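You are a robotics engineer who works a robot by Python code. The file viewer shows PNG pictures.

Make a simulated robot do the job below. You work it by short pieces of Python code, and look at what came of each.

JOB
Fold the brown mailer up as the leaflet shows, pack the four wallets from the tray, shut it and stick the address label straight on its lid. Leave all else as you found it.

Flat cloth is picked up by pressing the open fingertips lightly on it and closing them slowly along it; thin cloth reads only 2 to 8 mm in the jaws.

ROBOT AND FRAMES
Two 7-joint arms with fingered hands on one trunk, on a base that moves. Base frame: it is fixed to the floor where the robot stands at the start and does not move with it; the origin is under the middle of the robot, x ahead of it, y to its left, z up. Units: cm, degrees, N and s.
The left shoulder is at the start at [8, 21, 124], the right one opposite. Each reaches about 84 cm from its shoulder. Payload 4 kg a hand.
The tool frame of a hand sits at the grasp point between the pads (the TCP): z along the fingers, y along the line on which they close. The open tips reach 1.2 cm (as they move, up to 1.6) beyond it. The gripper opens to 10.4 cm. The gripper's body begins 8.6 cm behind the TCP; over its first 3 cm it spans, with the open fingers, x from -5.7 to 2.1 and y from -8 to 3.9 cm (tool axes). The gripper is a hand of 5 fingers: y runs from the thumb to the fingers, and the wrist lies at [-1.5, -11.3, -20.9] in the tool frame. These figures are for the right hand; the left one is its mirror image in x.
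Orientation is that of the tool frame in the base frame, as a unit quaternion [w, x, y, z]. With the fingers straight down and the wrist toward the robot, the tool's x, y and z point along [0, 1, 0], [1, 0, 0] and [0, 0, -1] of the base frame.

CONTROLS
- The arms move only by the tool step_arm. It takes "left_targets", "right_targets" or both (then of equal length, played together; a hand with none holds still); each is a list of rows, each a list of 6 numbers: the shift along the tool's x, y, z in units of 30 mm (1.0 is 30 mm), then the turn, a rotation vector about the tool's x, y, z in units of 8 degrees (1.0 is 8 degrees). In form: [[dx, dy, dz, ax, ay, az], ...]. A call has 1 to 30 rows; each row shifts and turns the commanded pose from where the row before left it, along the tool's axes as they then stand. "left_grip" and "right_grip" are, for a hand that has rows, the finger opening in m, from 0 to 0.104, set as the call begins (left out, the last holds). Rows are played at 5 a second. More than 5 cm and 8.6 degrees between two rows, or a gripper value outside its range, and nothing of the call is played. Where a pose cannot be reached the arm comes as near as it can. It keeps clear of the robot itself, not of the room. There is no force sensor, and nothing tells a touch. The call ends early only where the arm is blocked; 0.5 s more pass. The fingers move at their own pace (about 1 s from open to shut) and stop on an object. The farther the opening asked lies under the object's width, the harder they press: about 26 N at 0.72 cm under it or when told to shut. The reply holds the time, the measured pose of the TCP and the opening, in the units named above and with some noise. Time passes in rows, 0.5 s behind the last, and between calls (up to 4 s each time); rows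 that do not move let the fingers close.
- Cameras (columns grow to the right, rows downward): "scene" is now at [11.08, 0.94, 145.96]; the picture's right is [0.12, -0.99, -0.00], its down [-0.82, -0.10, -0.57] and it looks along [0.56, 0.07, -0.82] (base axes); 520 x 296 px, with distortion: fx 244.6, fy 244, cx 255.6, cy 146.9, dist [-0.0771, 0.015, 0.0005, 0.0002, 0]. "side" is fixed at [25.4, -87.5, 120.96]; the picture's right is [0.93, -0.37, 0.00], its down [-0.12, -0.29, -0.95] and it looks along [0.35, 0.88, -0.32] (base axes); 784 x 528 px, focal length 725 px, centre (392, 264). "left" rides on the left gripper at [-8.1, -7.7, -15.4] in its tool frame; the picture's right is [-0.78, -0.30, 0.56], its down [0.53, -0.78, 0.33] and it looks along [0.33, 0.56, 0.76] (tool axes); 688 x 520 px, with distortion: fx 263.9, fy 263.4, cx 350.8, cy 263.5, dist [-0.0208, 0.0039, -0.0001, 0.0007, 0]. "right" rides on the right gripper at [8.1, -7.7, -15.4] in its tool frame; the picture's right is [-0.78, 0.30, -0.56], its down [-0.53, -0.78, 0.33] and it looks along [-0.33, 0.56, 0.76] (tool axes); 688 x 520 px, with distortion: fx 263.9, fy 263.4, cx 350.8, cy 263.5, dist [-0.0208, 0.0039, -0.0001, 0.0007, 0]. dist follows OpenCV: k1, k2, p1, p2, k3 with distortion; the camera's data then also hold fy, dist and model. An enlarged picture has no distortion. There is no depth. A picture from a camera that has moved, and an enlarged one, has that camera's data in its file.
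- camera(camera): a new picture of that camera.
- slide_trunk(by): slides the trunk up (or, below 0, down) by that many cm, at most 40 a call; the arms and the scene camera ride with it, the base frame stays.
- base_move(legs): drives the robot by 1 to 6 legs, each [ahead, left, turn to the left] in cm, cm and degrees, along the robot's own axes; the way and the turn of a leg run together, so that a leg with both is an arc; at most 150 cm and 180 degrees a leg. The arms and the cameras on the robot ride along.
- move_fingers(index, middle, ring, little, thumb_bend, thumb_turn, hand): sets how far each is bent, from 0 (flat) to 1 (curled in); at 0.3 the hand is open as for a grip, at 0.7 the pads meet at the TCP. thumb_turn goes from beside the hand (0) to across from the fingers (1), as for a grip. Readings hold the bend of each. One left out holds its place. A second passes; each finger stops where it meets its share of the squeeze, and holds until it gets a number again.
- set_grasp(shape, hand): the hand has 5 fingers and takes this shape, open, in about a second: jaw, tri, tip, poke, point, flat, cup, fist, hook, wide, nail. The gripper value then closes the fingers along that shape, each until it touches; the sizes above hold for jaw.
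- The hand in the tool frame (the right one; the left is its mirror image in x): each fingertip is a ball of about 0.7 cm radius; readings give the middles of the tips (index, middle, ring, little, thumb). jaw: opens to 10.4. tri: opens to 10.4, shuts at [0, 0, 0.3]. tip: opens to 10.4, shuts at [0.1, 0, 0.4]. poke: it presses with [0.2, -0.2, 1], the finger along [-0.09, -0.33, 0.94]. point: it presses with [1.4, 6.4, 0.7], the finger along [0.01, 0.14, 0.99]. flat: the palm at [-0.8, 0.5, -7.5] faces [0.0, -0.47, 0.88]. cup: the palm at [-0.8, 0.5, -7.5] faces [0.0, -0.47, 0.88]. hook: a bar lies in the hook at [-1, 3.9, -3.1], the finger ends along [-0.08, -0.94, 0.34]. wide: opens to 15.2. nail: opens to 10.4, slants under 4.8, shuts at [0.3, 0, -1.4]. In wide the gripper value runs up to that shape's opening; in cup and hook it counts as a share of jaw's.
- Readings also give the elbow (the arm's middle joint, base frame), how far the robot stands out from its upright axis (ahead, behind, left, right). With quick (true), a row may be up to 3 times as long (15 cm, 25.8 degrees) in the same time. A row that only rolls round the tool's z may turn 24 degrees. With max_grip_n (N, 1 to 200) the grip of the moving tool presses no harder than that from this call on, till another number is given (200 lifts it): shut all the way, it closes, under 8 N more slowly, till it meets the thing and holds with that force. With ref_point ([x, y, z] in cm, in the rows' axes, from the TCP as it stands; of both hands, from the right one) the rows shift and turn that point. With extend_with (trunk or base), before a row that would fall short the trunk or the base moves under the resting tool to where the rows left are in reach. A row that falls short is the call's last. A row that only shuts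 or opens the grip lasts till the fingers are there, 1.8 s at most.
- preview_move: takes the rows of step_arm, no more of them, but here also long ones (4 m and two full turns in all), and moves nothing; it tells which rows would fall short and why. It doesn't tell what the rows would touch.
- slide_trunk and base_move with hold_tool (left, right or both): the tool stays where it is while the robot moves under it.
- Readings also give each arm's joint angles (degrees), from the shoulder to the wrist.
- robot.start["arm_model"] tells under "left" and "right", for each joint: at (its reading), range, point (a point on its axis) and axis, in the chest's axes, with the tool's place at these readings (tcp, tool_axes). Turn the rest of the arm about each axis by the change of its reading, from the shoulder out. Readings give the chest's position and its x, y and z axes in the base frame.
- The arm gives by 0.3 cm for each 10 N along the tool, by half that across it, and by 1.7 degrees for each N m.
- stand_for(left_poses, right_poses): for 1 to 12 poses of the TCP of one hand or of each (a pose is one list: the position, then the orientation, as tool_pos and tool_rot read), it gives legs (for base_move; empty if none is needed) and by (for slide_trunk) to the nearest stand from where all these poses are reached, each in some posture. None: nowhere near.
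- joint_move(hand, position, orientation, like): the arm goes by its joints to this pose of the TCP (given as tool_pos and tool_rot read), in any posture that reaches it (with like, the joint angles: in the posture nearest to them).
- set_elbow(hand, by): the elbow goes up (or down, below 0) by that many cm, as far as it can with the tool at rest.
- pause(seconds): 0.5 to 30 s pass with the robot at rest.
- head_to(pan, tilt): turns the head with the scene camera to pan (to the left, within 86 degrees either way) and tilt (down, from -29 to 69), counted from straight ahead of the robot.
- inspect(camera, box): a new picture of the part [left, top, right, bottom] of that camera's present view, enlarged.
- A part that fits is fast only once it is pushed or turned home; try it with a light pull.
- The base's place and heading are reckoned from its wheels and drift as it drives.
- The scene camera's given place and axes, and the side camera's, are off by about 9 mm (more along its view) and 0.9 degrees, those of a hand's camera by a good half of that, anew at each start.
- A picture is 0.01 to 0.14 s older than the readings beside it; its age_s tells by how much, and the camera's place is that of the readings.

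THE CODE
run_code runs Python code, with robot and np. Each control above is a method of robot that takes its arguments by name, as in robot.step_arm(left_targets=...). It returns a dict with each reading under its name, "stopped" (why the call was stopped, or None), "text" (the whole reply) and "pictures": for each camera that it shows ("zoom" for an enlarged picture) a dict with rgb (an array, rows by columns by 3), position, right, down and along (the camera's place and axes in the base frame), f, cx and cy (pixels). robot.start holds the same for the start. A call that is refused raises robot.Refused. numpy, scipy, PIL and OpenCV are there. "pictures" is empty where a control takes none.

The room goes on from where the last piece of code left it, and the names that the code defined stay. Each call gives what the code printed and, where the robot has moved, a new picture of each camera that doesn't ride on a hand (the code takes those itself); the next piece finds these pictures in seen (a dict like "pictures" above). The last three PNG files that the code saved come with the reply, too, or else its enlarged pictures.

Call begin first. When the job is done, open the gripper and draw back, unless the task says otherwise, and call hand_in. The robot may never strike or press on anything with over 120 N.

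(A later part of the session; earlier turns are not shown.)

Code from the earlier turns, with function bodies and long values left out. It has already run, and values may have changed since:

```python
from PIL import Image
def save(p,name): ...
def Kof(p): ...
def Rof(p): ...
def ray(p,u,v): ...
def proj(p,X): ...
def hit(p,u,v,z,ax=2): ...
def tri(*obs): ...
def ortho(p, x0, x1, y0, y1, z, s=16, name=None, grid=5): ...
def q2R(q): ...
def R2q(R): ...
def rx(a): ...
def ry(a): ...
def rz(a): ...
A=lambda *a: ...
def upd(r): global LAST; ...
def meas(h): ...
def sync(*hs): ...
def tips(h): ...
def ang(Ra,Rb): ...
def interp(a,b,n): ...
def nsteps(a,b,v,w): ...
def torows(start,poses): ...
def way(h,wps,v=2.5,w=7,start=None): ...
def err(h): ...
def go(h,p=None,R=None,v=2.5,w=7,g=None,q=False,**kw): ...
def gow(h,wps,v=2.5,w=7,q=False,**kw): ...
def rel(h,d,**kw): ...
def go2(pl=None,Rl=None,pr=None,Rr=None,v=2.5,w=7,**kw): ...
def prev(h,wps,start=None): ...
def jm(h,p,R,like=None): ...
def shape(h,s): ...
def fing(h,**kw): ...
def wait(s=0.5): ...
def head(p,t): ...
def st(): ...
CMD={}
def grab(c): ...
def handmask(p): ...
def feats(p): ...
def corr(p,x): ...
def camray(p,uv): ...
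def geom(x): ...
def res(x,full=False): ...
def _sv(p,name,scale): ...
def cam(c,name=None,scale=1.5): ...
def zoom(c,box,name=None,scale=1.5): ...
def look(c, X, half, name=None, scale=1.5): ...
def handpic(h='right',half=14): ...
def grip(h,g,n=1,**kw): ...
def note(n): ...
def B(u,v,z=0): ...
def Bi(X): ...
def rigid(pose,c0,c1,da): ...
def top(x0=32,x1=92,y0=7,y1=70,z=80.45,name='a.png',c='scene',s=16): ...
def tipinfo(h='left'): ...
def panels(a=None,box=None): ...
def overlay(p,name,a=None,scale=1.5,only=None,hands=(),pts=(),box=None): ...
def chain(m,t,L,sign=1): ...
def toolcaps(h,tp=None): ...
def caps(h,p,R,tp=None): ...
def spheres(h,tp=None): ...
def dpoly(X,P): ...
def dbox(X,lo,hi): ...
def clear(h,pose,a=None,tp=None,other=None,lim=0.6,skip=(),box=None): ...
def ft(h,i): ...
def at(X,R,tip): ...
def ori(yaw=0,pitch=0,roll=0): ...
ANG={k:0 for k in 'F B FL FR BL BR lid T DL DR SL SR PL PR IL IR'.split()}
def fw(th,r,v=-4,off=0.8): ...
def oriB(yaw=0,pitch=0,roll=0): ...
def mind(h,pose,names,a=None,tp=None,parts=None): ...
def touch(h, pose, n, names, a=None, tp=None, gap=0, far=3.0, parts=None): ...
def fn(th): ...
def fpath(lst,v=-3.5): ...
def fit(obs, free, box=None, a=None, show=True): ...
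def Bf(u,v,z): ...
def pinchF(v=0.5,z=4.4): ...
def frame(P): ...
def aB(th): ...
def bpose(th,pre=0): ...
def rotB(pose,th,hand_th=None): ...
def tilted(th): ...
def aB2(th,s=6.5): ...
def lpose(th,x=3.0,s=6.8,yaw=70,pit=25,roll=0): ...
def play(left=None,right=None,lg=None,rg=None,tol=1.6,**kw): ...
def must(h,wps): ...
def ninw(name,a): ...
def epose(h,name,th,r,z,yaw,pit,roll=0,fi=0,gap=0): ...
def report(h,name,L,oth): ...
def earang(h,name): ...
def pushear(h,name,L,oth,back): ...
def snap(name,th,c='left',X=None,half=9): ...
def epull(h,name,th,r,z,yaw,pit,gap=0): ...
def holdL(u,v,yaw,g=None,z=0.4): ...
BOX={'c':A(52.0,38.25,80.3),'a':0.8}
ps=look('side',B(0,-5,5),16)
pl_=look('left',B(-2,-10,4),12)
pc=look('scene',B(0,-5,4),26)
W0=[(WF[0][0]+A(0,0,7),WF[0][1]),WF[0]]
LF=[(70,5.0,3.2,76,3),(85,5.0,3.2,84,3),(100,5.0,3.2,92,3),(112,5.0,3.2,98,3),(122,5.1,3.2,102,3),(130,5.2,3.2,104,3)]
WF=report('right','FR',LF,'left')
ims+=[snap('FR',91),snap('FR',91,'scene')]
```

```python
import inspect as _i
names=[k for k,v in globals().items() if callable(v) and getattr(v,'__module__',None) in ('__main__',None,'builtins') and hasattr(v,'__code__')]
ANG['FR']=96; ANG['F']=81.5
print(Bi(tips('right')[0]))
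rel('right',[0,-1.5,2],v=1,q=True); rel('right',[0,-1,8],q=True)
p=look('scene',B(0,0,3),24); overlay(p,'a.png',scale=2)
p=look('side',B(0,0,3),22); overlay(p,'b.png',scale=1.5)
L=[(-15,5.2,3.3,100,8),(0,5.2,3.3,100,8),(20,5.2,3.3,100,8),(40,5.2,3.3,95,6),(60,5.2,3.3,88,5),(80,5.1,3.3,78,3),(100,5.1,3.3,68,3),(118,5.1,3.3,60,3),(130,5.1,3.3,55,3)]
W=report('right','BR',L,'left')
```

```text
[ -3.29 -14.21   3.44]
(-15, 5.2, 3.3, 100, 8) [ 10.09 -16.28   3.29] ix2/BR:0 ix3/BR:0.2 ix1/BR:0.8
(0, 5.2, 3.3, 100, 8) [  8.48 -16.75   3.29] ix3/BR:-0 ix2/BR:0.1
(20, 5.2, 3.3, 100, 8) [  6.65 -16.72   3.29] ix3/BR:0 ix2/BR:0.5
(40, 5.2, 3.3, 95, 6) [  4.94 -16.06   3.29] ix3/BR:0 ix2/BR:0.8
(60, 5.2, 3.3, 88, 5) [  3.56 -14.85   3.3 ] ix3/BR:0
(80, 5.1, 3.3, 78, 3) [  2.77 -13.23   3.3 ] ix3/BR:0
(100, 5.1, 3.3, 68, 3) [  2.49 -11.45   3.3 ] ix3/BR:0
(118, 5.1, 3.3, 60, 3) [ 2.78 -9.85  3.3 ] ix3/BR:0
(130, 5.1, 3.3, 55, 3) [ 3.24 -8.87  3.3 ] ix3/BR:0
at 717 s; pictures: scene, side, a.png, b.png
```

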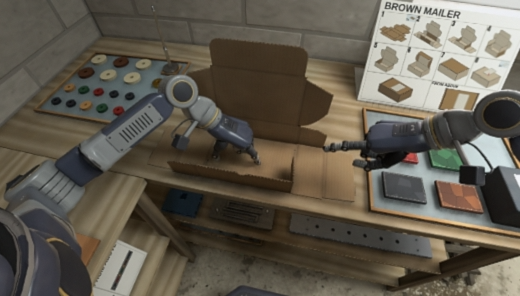

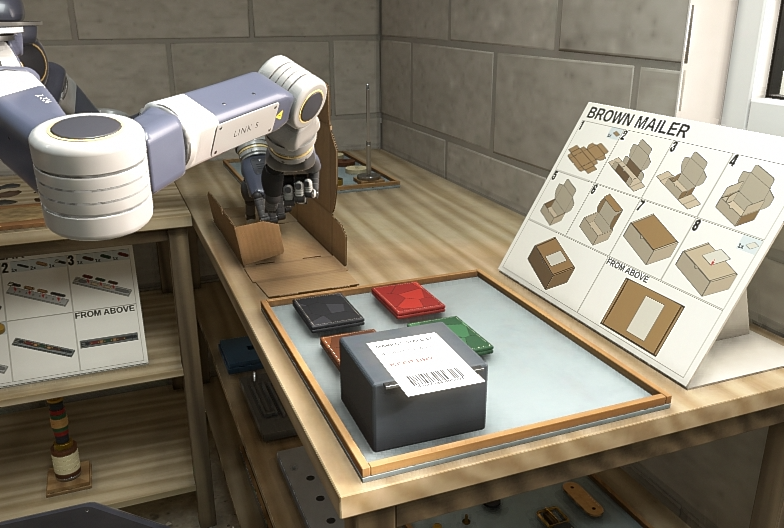

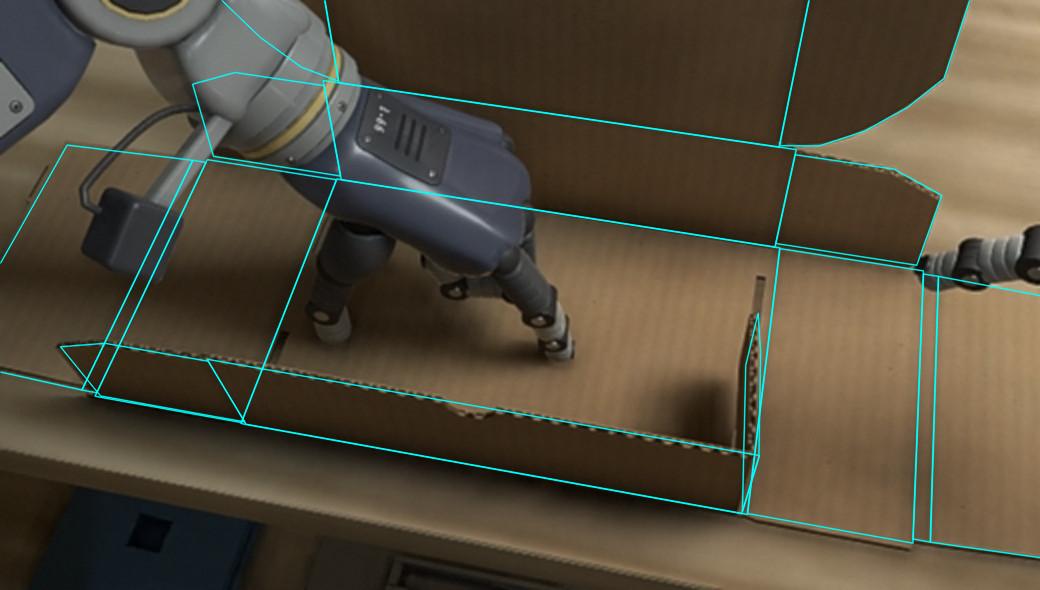

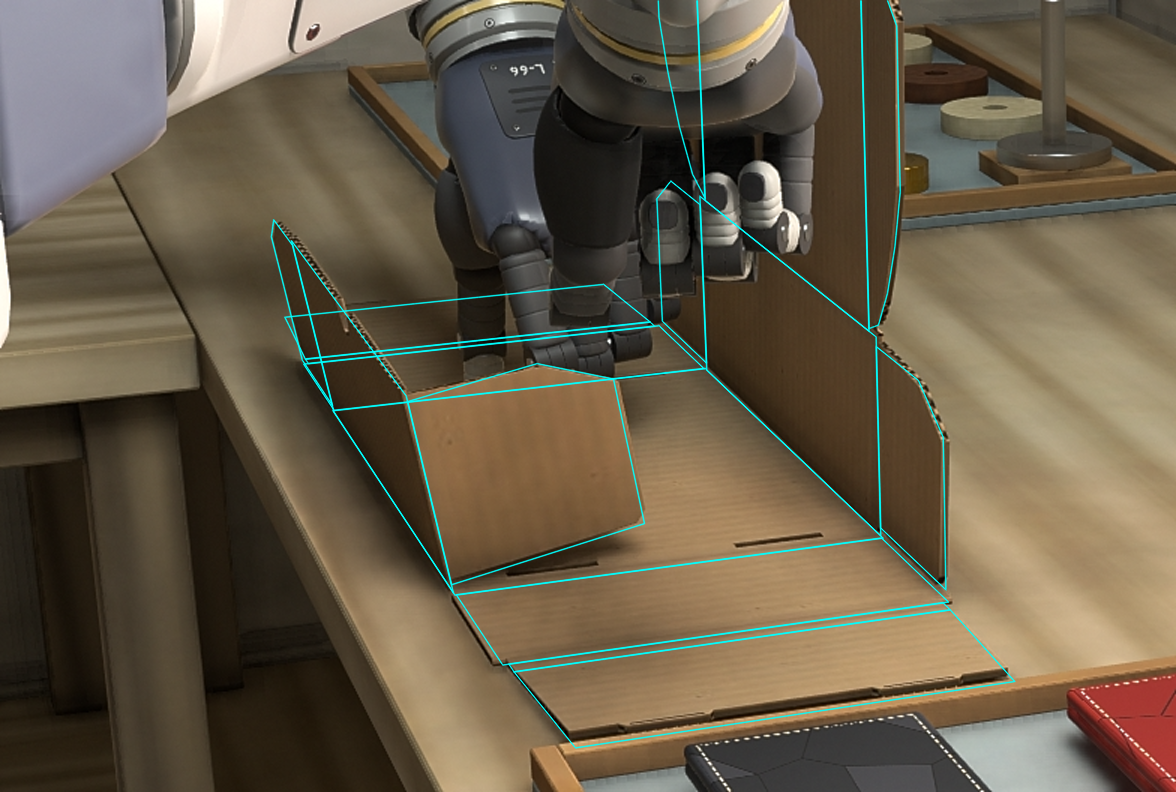

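```python
w0=W[0]
pre=(w0[0]+rz(BOX['a'])@A(0.3,-5,0.5),w0[1]); pre2=(pre[0]+A(0,-3,6),pre[1])
for w in (pre2,pre): print(clear('right',w,other=CMD['left'],lim=1.5))
cur=CMD['right']; mid=(cur[0]+A(2,-8,0),cur[1])
for w in way('right',[mid,pre2],v=3): 
    c=clear('right',w,lim=1.5)
    if c: print(Bi(w[0]),c)
must('right',[mid,pre2,pre]+W)
gow('right',[mid,pre2],q=True); gow('right',[pre,W[0]],v=1.5,q=True)
print(Bi(tips('right')[0]))
p=look('side',B(5,-12,3),16); overlay(p,'b.png',scale=1.2,hands=())
```

```text
md2/tray:0.7
Traceback (most recent call last):
  File "code89", line 9, in <module>
    must('right',[mid,pre2,pre]+W)
    ~~~~^^^^^^^^^^^^^^^^^^^^^^^^^^
  File "code68", line 20, in must
    if 'every row' not in t: raise RuntimeError(t[:400])
                             ^^^^^^^^^^^^^^^^^^^^^^^^^^^
RuntimeError: right hand would fall short: row 3 (row 3: joint 4 at its end (1 is at the shoulder); short by 2.3 cm and 0.0 degrees; another posture of the arm reaches the last pose; with extend_with the robot looks for a place from which the rows are in reach)
at 719 s; pictures: scene, side
```

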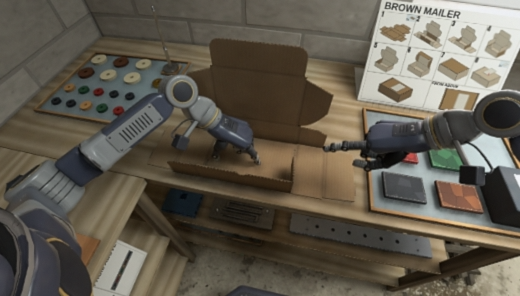

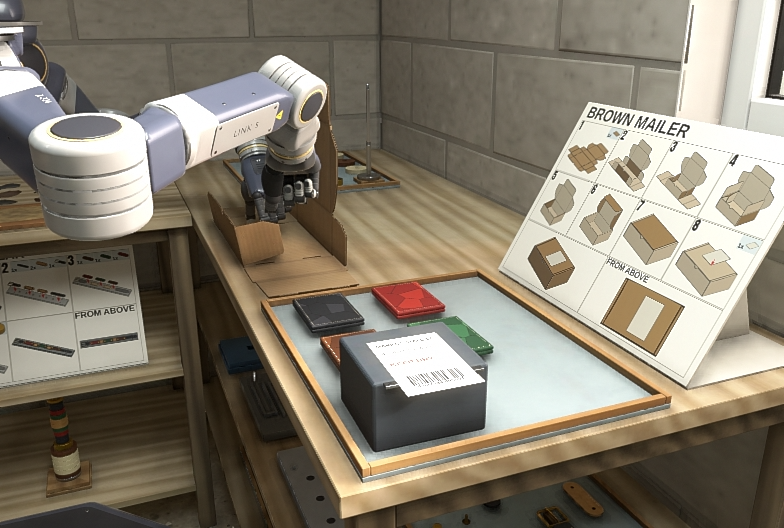

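```python
print(LAST['text'][:1500])
L=[(-8,5.3,3.3,91,8),(0,5.3,3.3,92,8),(20,5.2,3.3,94,8),(40,5.2,3.3,93,6),(60,5.2,3.3,88,5),(80,5.1,3.3,78,3),(100,5.1,3.3,68,3),(118,5.1,3.3,60,3),(130,5.1,3.3,55,3)]
W=report('right','BR',L,'left')
w0=W[0]
pre=(w0[0]+rz(BOX['a'])@A(0.1,-4,0.5),w0[1]); pre2=(pre[0]+A(-1,-1,5),pre[1])
for w in (pre2,pre): print(clear('right',w,other=CMD['left'],lim=1.5))
for w in way('right',[mid,pre2],v=3): 
    c=clear('right',w,lim=1.5)
    if c: print(Bi(w[0]),c)
print(prev('right',[mid,pre2,pre]+W)[:400])
```

```text
t: 715.8
left_tool_pos: [50.5, 41.52, 81.17]
left_tool_rot: [0.005, 0.999, 0.048, 0.002]
left_grip_width: 8.71
left_shape: tip
left_bend: [0.35, 0.93, 0.95, 0.96, 0.38, 0.97]
left_fingertips: [[0.06, 5.21, 0.38], [0.92, -0.45, -4.68], [2.5, -0.73, -5.48], [3.62, -0.84, -6.19], [-0.19, -5.69, 0.19]]
left_joint angles: [51.2, 58.6, -78.5, 88.5, 87.9, -76.0, -54.5]
left_elbow: [26.55, 70.11, 96.15]
right_tool_pos: [47.86, 12.0, 90.87]
right_tool_rot: [0.004, 0.108, 0.994, 0.027]
right_grip_width: 5.01
right_shape: fingers
right_bend: [0.0, 1.0, 1.0, 1.0, 0.99, 0.87]
right_fingertips: [[1.22, 9.63, -2.52], [-0.92, -0.65, -5.83], [-2.39, -0.97, -6.28], [-3.67, -1.04, -6.67], [1.77, 3.04, -2.69]]
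right_joint angles: [62.2, 80.1, -84.0, 100.4, 108.1, -67.3, -44.2]
right_elbow: [24.4, -20.08, 107.12]
right joints allow a turn about the tool's z of: [180.0, -150.0]
trunk travel left (down, up): [-49.8, 34.2]
robot x, y, heading: [4.36, 28.16, 0.1]
stands out: [52.9, 27.0, 49.6, 55.2]
chest position: [4.1, 28.04, 112.22]
chest axes: [[1.0, 0.0001, -0.0015], [-0.0001, 1.0, 0.0006], [0.0015, -0.0006, 1.0]]
head pan, tilt: [12.1, 51.9]
(-8, 5.3, 3.3, 91, 8) [  9.57 -16.63   3.29] ix2/BR:0 ix3/BR:0.2 ix1/BR:0.9
(0, 5.3, 3.3, 92, 8) [  8.57 -16.85   3.29] ix2/BR:0 ix3/BR:0.1
(20, 5.2, 3.3, 94, 8) [  6.65 -16.72   3.29] ix3/BR:0 ix2/BR:0.4
(40, 5.2, 3.3, 93, 6) [  4.94 -16.06   3.29] ix3/BR:0 ix2/BR:0.7
(60, 5.2, 3.3, 88, 5) [  3.56 -14.85   3.3 ] ix3/BR:0
(80, 5.1, 3.3, 78, 3) [  2.77 -13.23   3.3 ] ix3/BR:0
(100, 5.1, 3.3, 68, 3) [  2.49 -11.45   3.3 ] ix3/BR:0
(118, 5.1, 3.3, 60, 3) [ 2.78 -9.85  3.3 ] ix3/BR:0
(130, 5.1, 3.3, 55, 3) [ 3.24 -8.87  3.3 ] ix3/BR:0

md2/tray:0.7
every row is in reach
right fingertips at the last pose, as now bent (base frame): [[55.3, 29.4, 83.8], [51.3, 19.6, 86.6], [52.3, 18.5, 87.1], [53.4, 17.7, 87.5], [51.2, 24.3, 83.7]]
at 721 s; pictures: scene, side
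```

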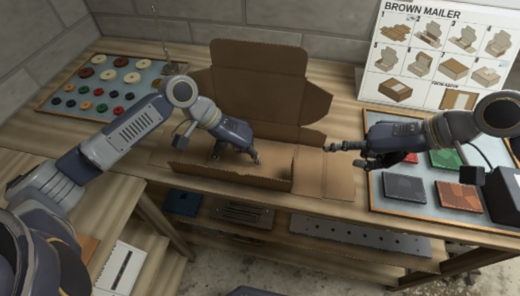

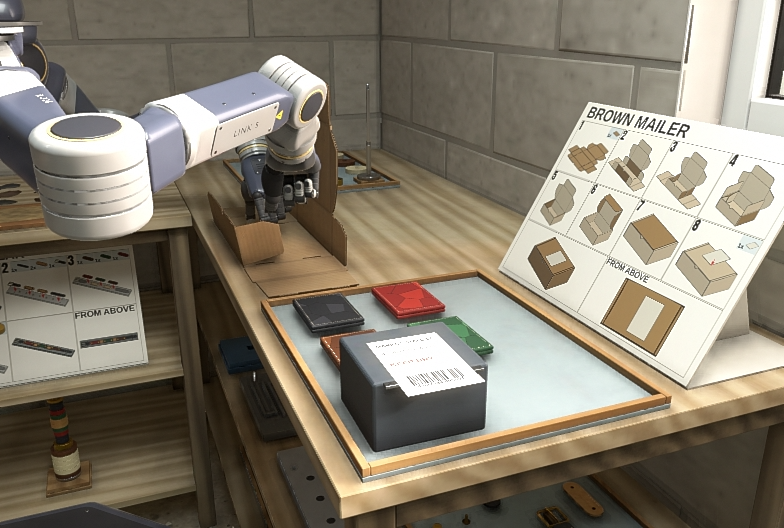

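```python
gow('right',[mid,pre2],q=True); gow('right',[pre,W[0]],v=1.5,q=True)
print(Bi(tips('right')[0]))
gow('right',W[1:5],v=0.7,w=4,q=True)
print(Bi(tips('right')[0]),err('left'))
p=look('scene',B(4,-12,3),14); overlay(p,'a.png',{'BR':60},scale=2)
```

```text
[  9.61 -16.58   3.65]
[  2.85 -14.77   3.62] (array([-0.01, -0.15,  0.52]), np.float64(0.89))
at 730 s; pictures: scene, side, a.png
```

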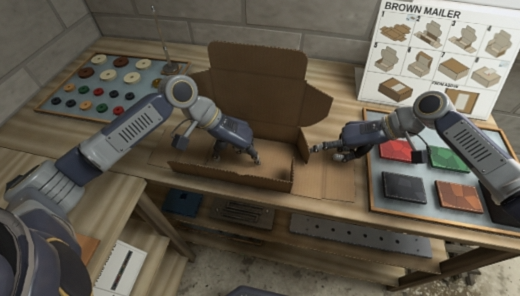

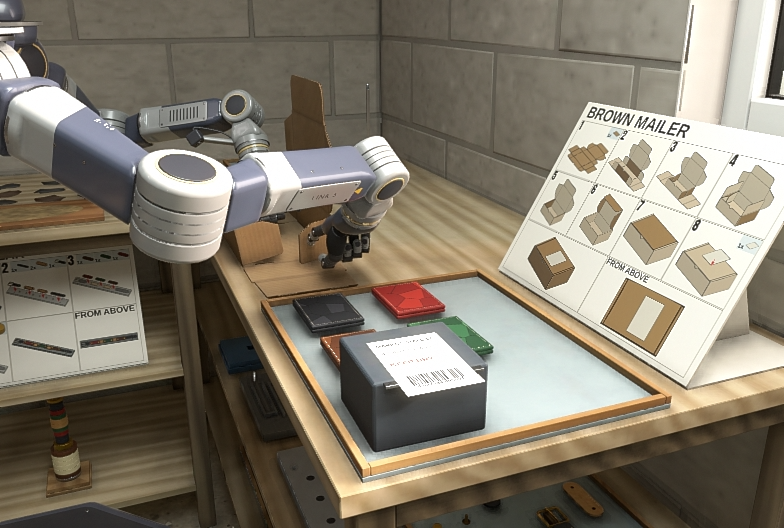

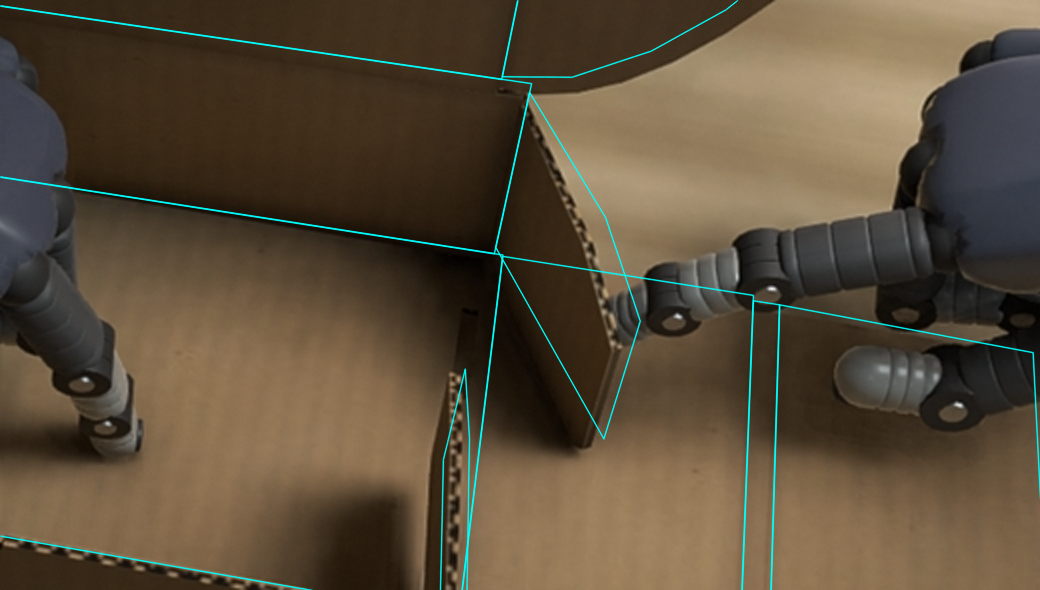

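```python
print(err('right'),LAST['right_fingertips'][0])
gow('right',W[5:7],v=0.6,w=4,q=True)
print(Bi(tips('right')[0]),err('right'),LAST['right_fingertips'][0])
gow('right',W[7:8],v=0.6,w=4,q=True)
print(Bi(tips('right')[0]),err('right'),LAST['right_fingertips'][0])
p=look('scene',B(4,-11,3),14); overlay(p,'a.png',{'BR':118},scale=2)
p=look('side',B(6,-10,10),22); overlay(p,'b.png',{'BR':118},scale=1.2)
```

```text
(array([0.2 , 0.04, 0.22]), np.float64(0.41)) [2.06, 9.66, -2.63]
[  1.5  -11.76   2.97] (array([0.04, 0.05, 0.38]), np.float64(0.59)) [1.96, 8.9, -1.84]
[  2.85 -10.05   3.39] (array([-0.01,  0.12,  0.34]), np.float64(0.98)) [0.84, 9.41, -2.23]
at 737 s; pictures: scene, side, a.png, b.png
```

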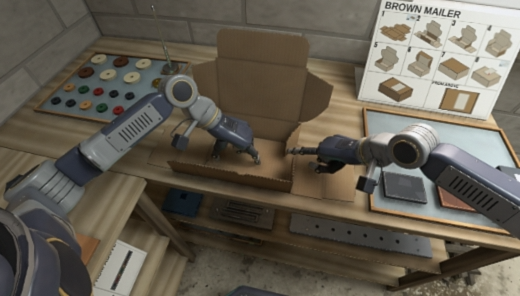

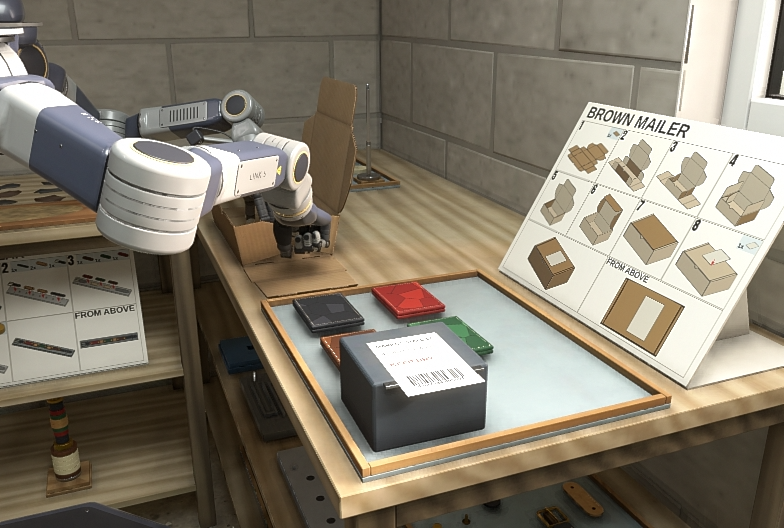

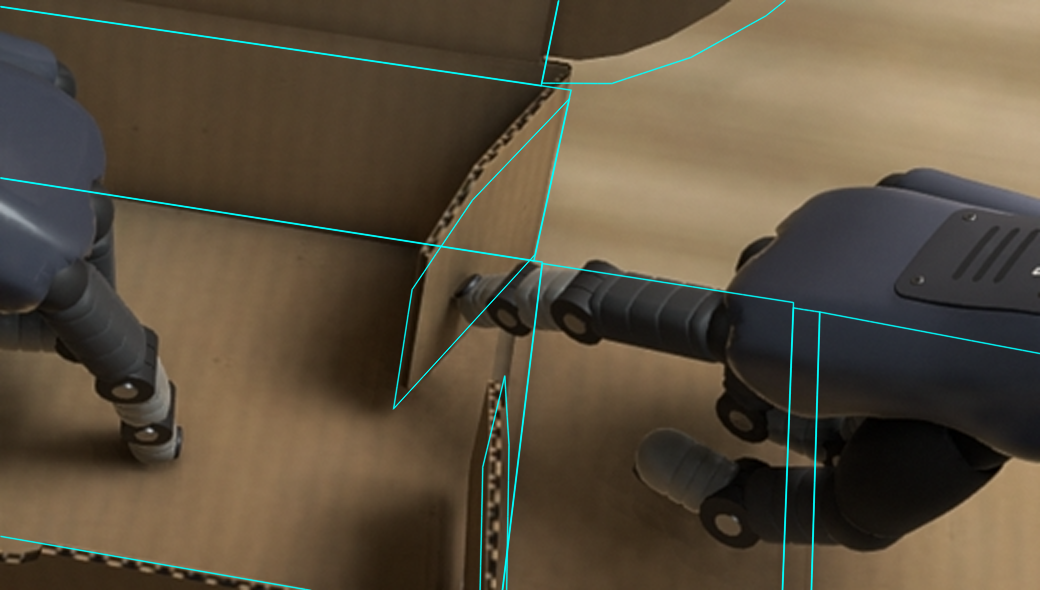

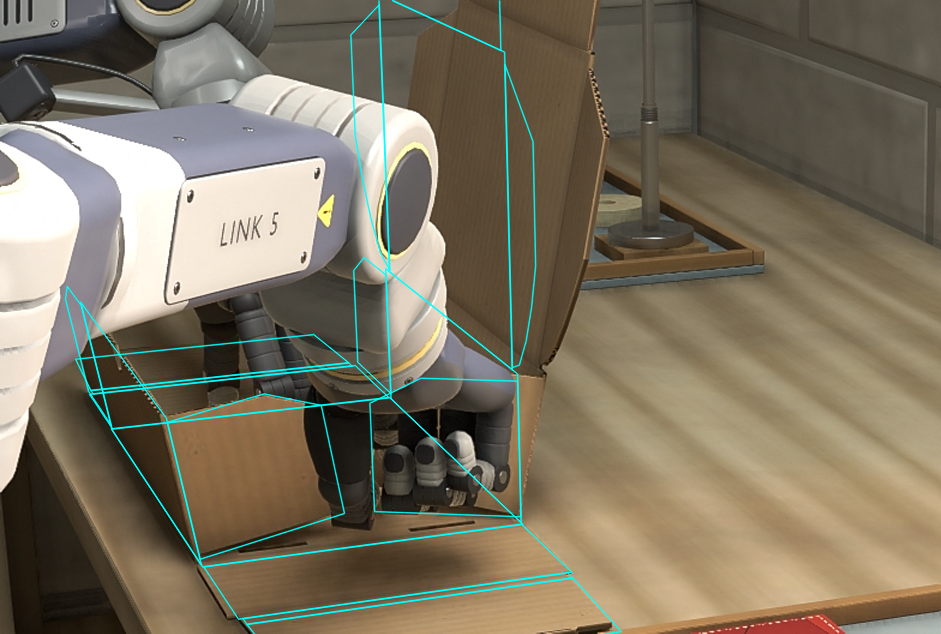

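```python
ANG['B']=79.5
print('ear now',earang('right','BR'))
p=look('side',B(6,-10,10),22); overlay(p,'b.png',{'BR':118},scale=1.2)
L2=[(122,5.1,3.3,58,3),(126,5.1,3.3,56,3),(130,5.1,3.3,55,3)]
W2=report('right','BR',L2,'left')
gow('right',W2,v=0.5,w=4,q=True)
print(Bi(tips('right')[0]),err('right'),LAST['right_fingertips'][0],earang('right','BR'))
p=look('scene',B(4,-11,3),14); overlay(p,'a.png',{'BR':130},scale=2)
```

```text
ear now 114.0
(122, 5.1, 3.3, 58, 3) [ 3.14 -9.35  3.36] ix3/BR:0
(126, 5.1, 3.3, 56, 3) [ 3.32 -9.01  3.36] ix3/BR:0
(130, 5.1, 3.3, 55, 3) [ 3.52 -8.69  3.36] ix3/BR:0
[ 2.94 -8.37  3.43] (array([-0. ,  0.1,  0.2]), np.float64(0.96)) [1.28, 9.27, -2.09] 128.5
at 744 s; pictures: scene, side, b.png, a.png
```

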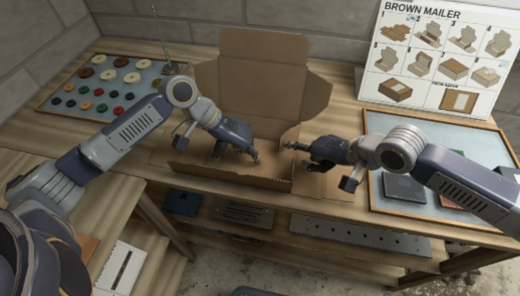

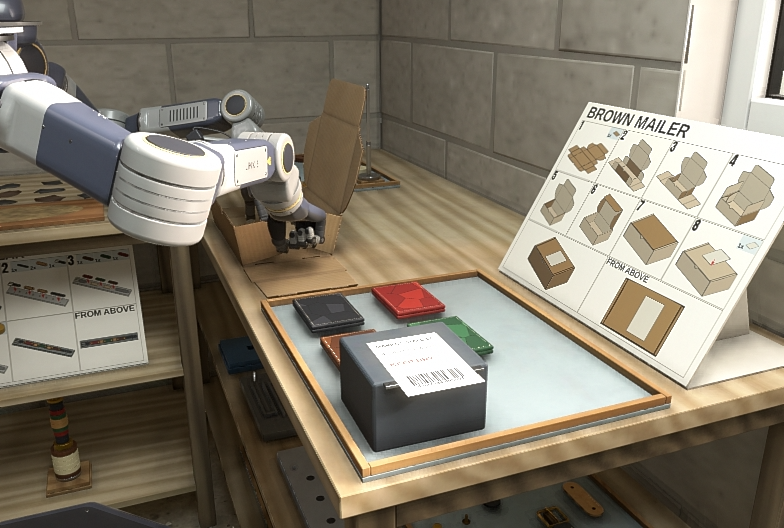

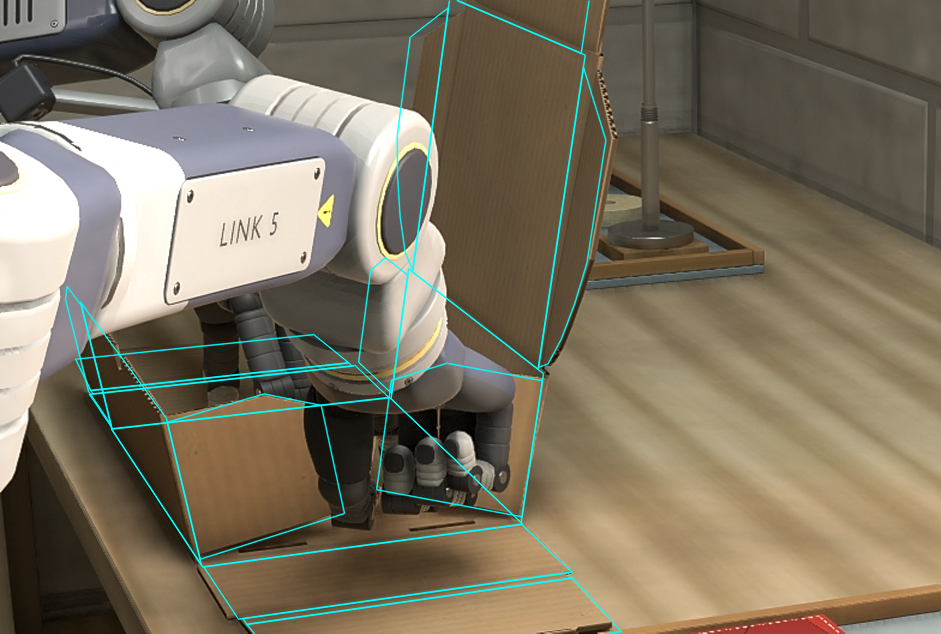

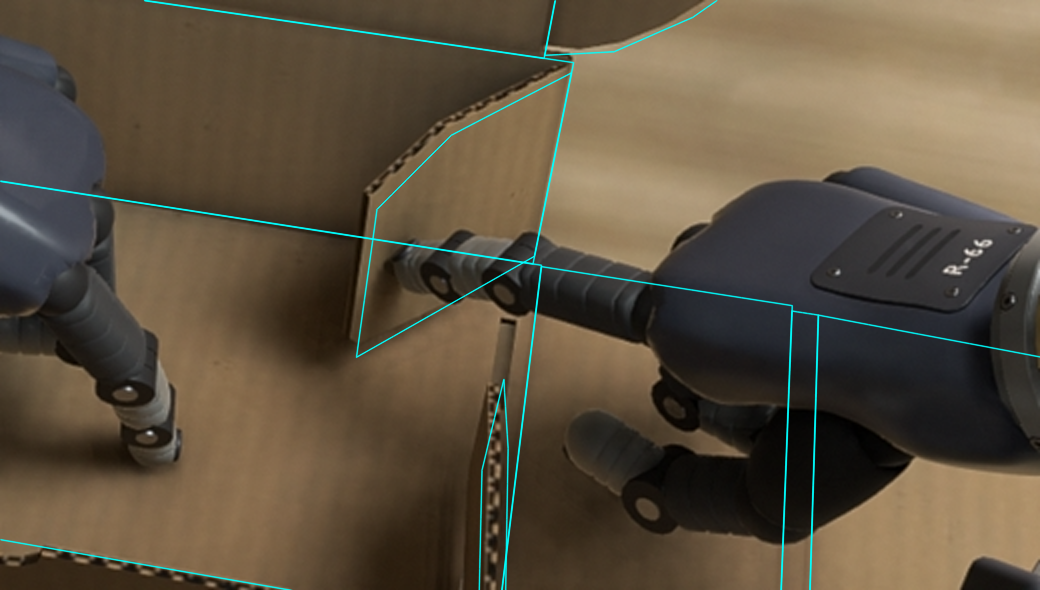

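```python
Lb=[(120,5.1,3.3,58,3),(105,5.1,3.3,64,3),(90,5.1,3.3,70,3),(72,5.1,3.3,76,3)]
Wb=report('right','BR',Lb,'left')
gow('right',Wb,v=0.8,w=4,q=True)
rel('right',[0,-2,1.5],v=1,q=True); rel('right',[0,-2,8],q=True)
p=look('scene',B(1,-11,3),14); overlay(p,'a.png',{'BR':94},scale=2)
p=look('side',B(3,-10,8),20); overlay(p,'b.png',{'BR':94},scale=1.2)
```

```text
(120, 5.1, 3.3, 58, 3) [ 3.06 -9.53  3.36] ix3/BR:0
(105, 5.1, 3.3, 64, 3) [  2.68 -10.91   3.33] ix3/BR:-0
(90, 5.1, 3.3, 70, 3) [  2.69 -12.35   3.3 ] ix3/BR:-0
(72, 5.1, 3.3, 76, 3) [  3.21 -14.     3.25] ix3/BR:-0 ix2/BR:0.7
at 752 s; pictures: scene, side, a.png, b.png
```

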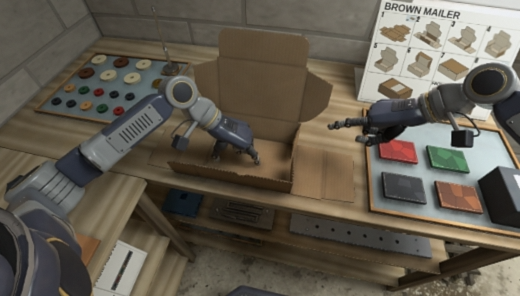

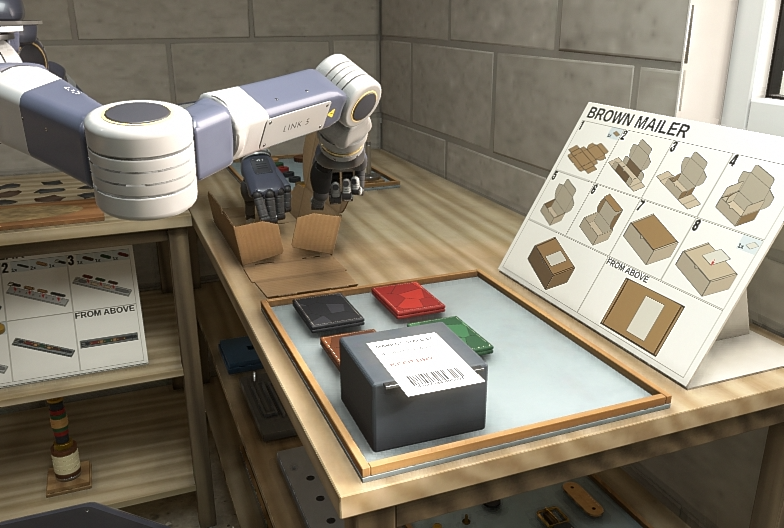

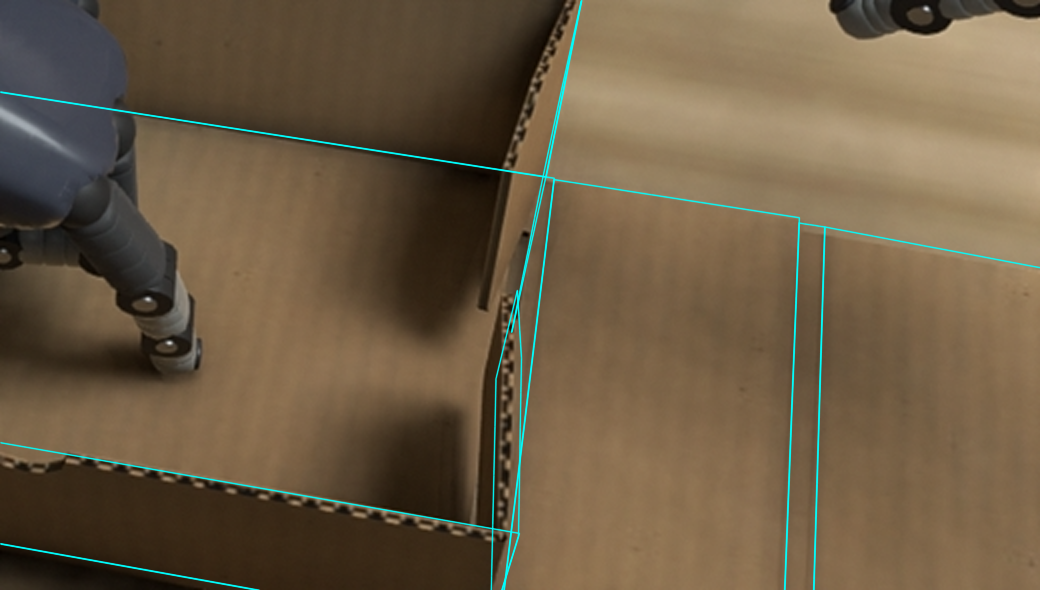

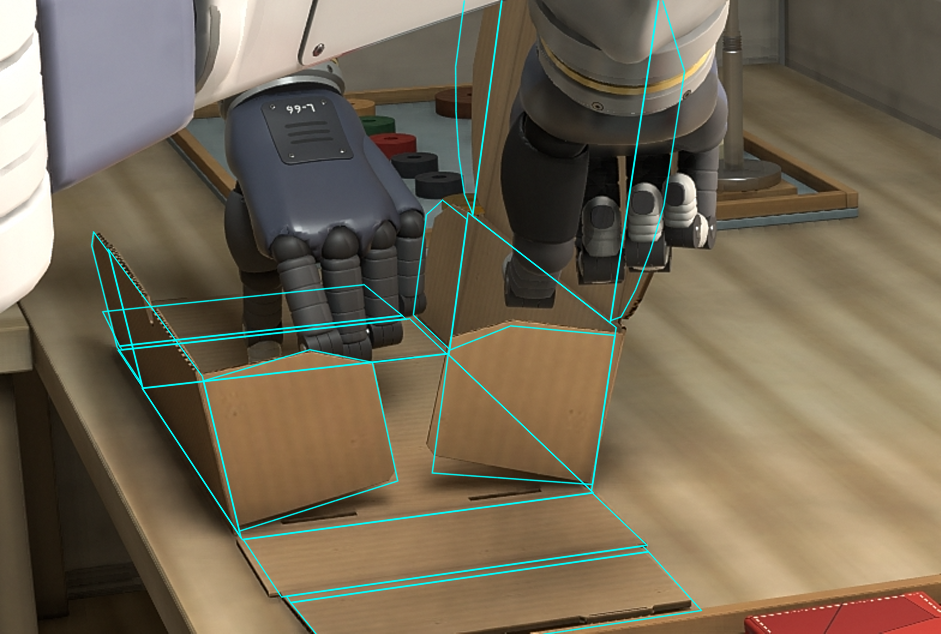

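```python
ANG['BR']=100; ANG['B']=78
rel('left',[0,0,3],v=1,q=True); rel('left',[0,0,9],q=True)
rel('left',[0,14,0],q=True)
shape('left','point'); fing('left',index=0.0)
shape('right','tip')
print(LAST['left_fingertips'],LAST['right_fingertips'])
for v in (-2.5,-1.5,-0.5):
  for u in (-1.5,0):
    wr=(B(u,v,0.4),oriB(85)); print(u,v,clear('right',(wr[0]+A(0,0,1),wr[1]),lim=1.6,skip=['base'],a={'FL':130,'BL':130}))
LF=[(-12,5.3,3.2,45,3),(0,5.3,3.2,45,3),(20,5.2,3.2,50,3),(40,5.2,3.2,60,3),(60,5.2,3.2,70,3),(80,5.1,3.2,82,3),(100,5.1,3.2,92,3),(118,5.1,3.2,100,3),(128,5.1,3.2,104,3)]
WF=report('left','FL',LF,'right')
print(prev('left',[(WF[0][0]+A(0,0,10),WF[0][1])]+WF)[:400])
```

```text
[[-1.06, 8.96, -1.79], [1.04, -0.71, -5.87], [2.51, -0.99, -6.32], [3.68, -1.03, -6.63], [-1.74, 2.92, -2.66]] [[0.11, 5.63, 0.27], [-0.93, -0.41, -4.83], [-2.46, -0.67, -5.55], [-3.62, -0.85, -6.29], [0.12, -5.45, 0.26]]
-1.5 -2.5 th3/table:0.4
0 -2.5 th3/table:0.4
-1.5 -1.5 th3/table:0.4
0 -1.5 th3/table:0.4
-1.5 -0.5 th3/table:0.4 ix3/FL:1.4 ix2/FL:1.5
0 -0.5 th3/table:0.4
(-12, 5.3, 3.2, 45, 3) [-9.98 16.48  3.02] ix3/FL:0 ix2/FL:0.2
(0, 5.3, 3.2, 45, 3) [-8.9  16.85  3.02] ix3/FL:0 ix2/FL:0.3
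(20, 5.2, 3.2, 50, 3) [-7.01 16.83  3.04] ix3/FL:-0 ix2/FL:0.5
(40, 5.2, 3.2, 60, 3) [-5.19 16.22  3.08] ix3/FL:-0 ix2/FL:0.6
(60, 5.2, 3.2, 70, 3) [-3.71 14.98  3.13] ix3/FL:0 ix2/FL:0.7
(80, 5.1, 3.2, 82, 3) [-2.87 13.28  3.18] ix3/FL:0 ix2/FL:0.8
(100, 5.1, 3.2, 92, 3) [-2.6  11.4   3.22] ix3/FL:-0
(118, 5.1, 3.2, 100, 3) [-2.94  9.73  3.25] ix3/FL:-0
(128, 5.1, 3.2, 104, 3) [-3.36  8.88  3.25] ix3/FL:-0
every row is in reach
left fingertips at the last pose, as now bent (base frame): [[48.3, 46.5, 84.2], [52.8, 56.2, 87.0], [54.4, 56.2, 87.5], [55.5, 55.9, 87.9], [49.2, 53.1, 84.1]]
at 763 s; pictures: scene, side
```

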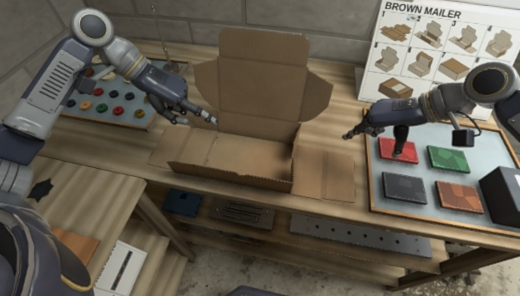

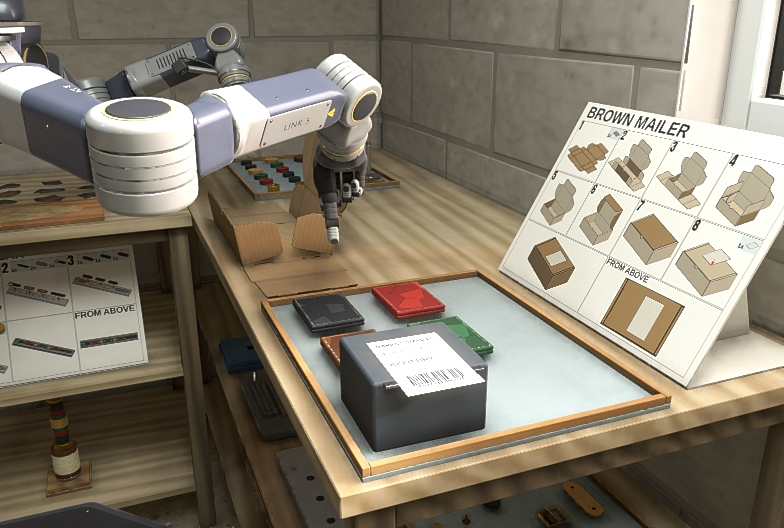

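```python
wait(0.5); print(LAST['left_bend'],LAST['left_fingertips'][0]); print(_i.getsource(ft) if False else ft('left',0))
pS=look('scene',B(0,2,3),30); overlay(pS,'a.png',scale=2.6)
pL=look('left',B(0,6,3),20); overlay(pL,'b.png',scale=1.6)
```

```text
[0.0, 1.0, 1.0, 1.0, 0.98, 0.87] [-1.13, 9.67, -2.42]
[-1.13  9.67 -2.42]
at 766 s; pictures: scene, side, a.png, b.png
```

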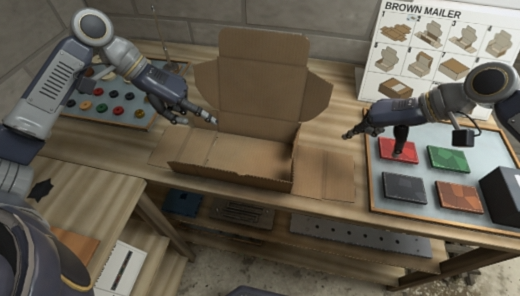

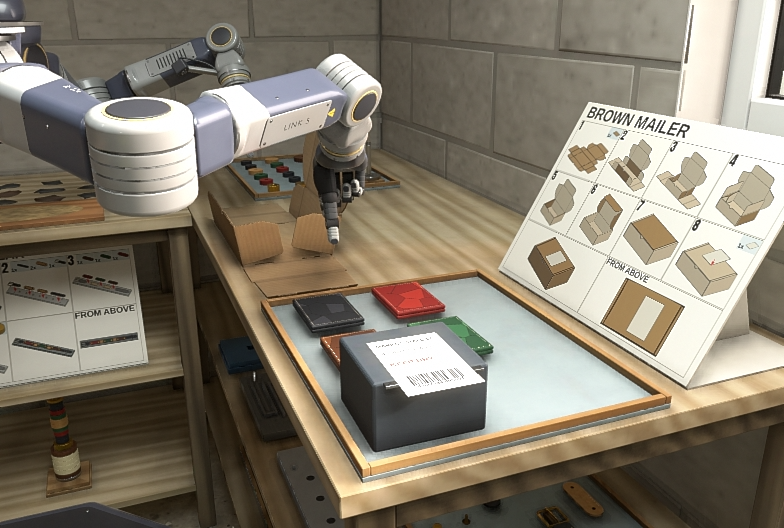

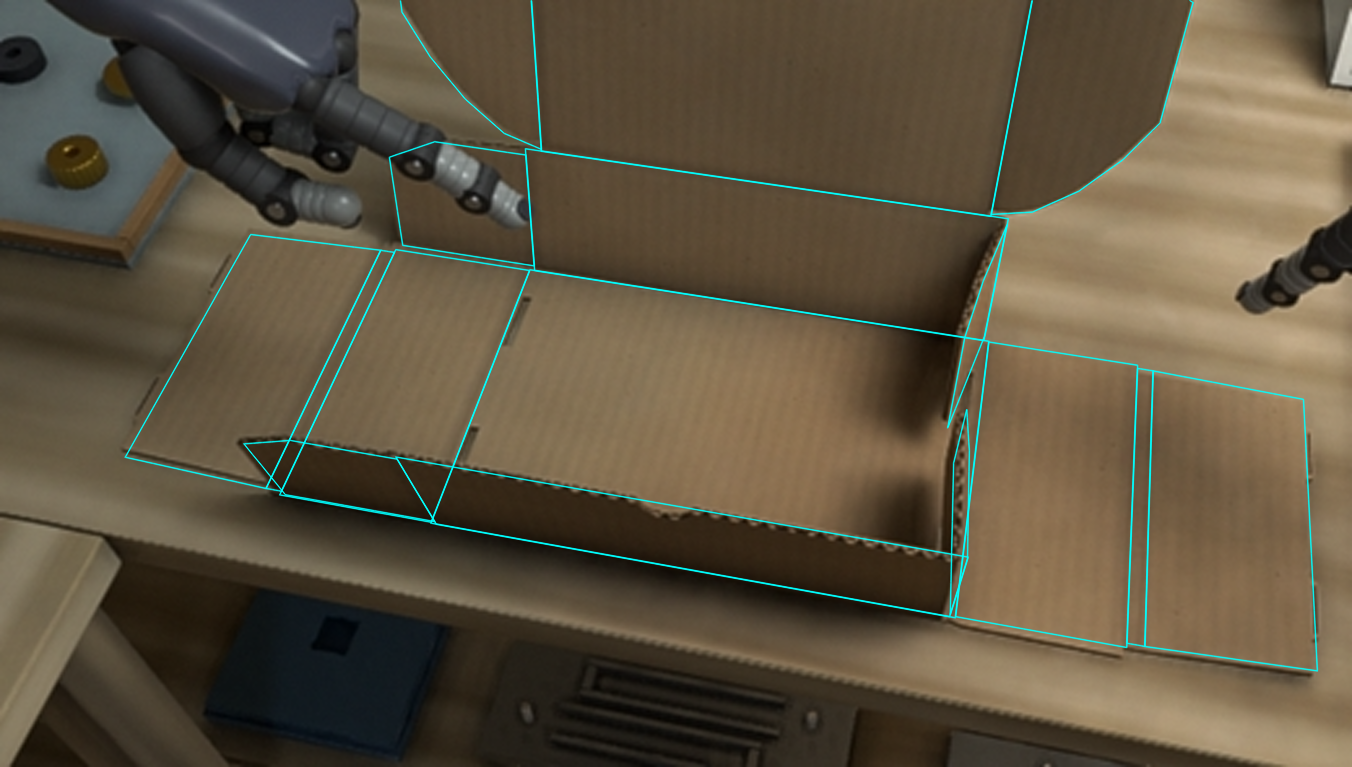

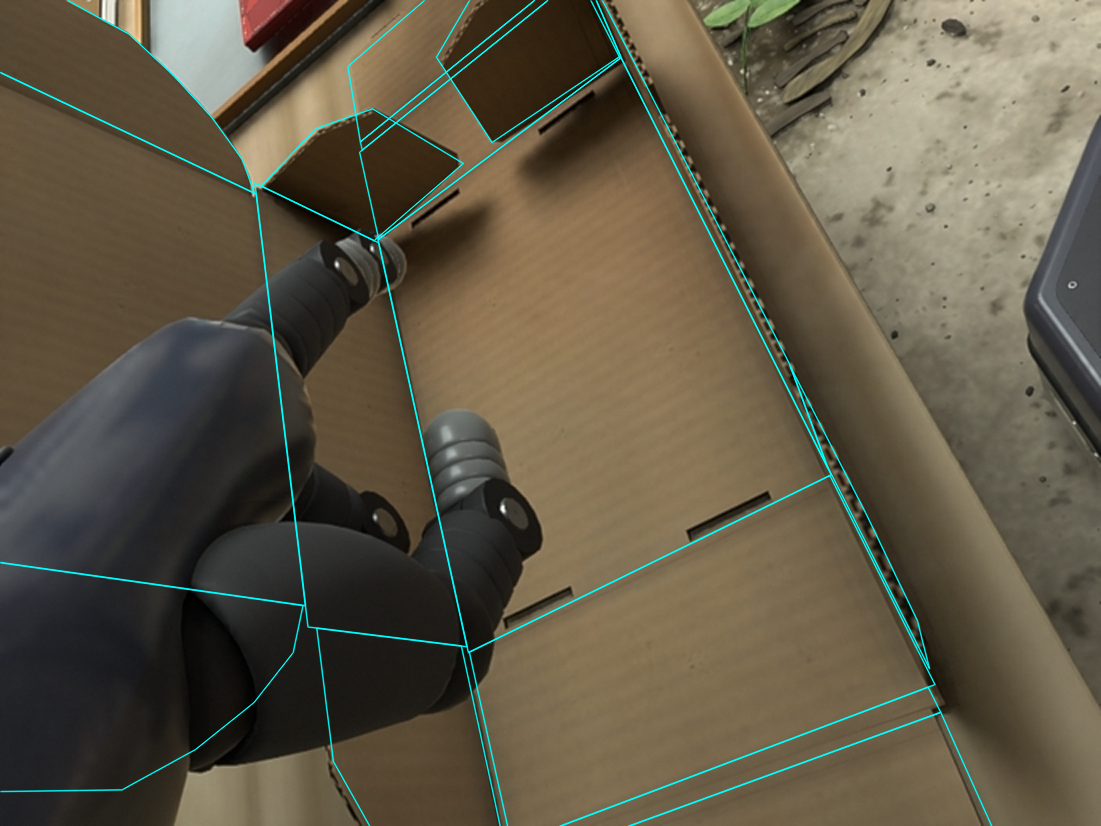

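```python
def scan(h,wps,a=None,lim=1.0,skip=(),other=None,start=None,v=1.5):
    out=[]
    for w in way(h,wps,v=v,w=5,start=start):
        c=clear(h,w,a,lim=lim,skip=skip,other=other)
        if c: out.append((np.round(Bi(w[0]),1).tolist(),c))
    for o in out[::max(1,len(out)//8)]: print('  near',o)
    return out
wr=(B(-1.5,-2,0.4),oriB(85))
cur=CMD['right']; print(Bi(cur[0]))
P=[(np.r_[cur[0][:2],80.3+12],cur[1]),(wr[0]+A(0,0,11.5),wr[1]),(wr[0]+A(0,0,1.4),wr[1])]
# left: first away to the front-left
WF=report('left','FL',LF[:1],'right')
pl=(WF[0][0]+A(0,3,10),WF[0][1])
scan('left',[pl],other=CMD['right']); must('left',[pl]); gow('left',[pl],q=True)
scan('right',P,other=CMD['left'],skip=['base']); must('right',P)
gow('right',P,q=True); gow('right',[wr],v=0.4)
```

```text
[  2.19 -27.18  10.18]
(-12, 5.3, 3.2, 45, 3) [-9.98 16.48  3.02] ix3/FL:0 ix2/FL:0.4
  near ([-1.5, -2.0, 1.8], 'ix3/table:0.8')
right at [50.51 36.48 81.18] err [-0.02  0.25  0.48] 0.64
at 777 s; pictures: scene, side
```

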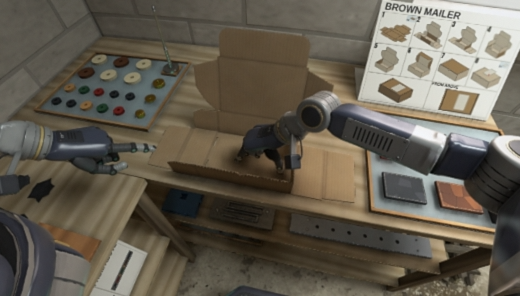

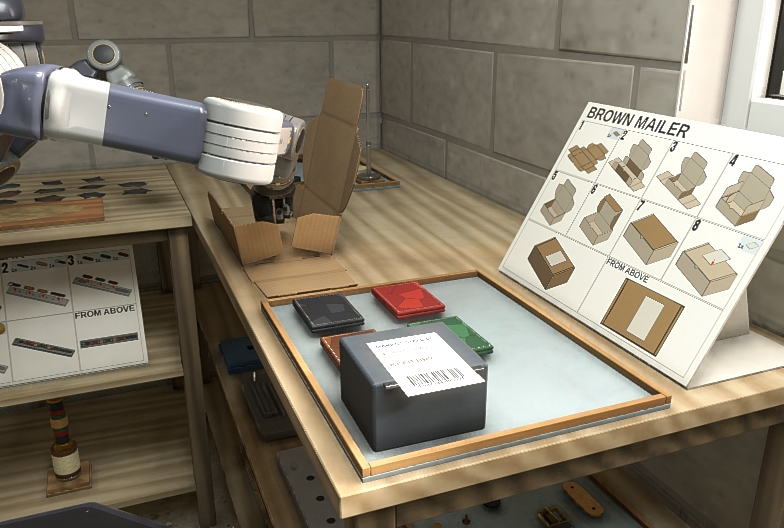

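```python
WF=report('left','FL',LF,'right')
must('left',WF)
gow('left',[(WF[0][0]+A(0,0.5,2.5),WF[0][1])],q=True); gow('left',WF[:1],v=1,q=True)
print(Bi(tips('left')[0]),LAST['left_elbow'])
gow('left',WF[1:7],v=0.7,w=4,q=True)
print(Bi(tips('left')[0]),err('left'),LAST['left_fingertips'][0],earang('left','FL'))
p=look('scene',B(-4,11,3),14); overlay(p,'a.png',{'FL':100},scale=2)
```

```text
(-12, 5.3, 3.2, 45, 3) [-9.98 16.48  3.02] ix3/FL:-0 ix2/FL:0.3
(0, 5.3, 3.2, 45, 3) [-8.9  16.85  3.02] ix3/FL:0 ix2/FL:0.5
(20, 5.2, 3.2, 50, 3) [-7.01 16.83  3.04] ix3/FL:0 ix2/FL:0.7
(40, 5.2, 3.2, 60, 3) [-5.19 16.22  3.08] ix3/FL:-0 ix2/FL:0.8
(60, 5.2, 3.2, 70, 3) [-3.71 14.98  3.13] ix3/FL:-0
(80, 5.1, 3.2, 82, 3) [-2.87 13.28  3.18] ix3/FL:0
(100, 5.1, 3.2, 92, 3) [-2.6  11.4   3.22] ix3/FL:-0
(118, 5.1, 3.2, 100, 3) [-2.94  9.73  3.25] ix3/FL:-0
(128, 5.1, 3.2, 104, 3) [-3.36  8.88  3.25] ix3/FL:-0
[-9.8  16.43  2.92] [7.68, 57.21, 83.44]
[-2.18 11.41  2.84] (array([ 0.16, -0.13, -0.12]), np.float64(0.3)) [-0.84, 9.39, -2.14] 99.0
at 788 s; pictures: scene, side, a.png
```

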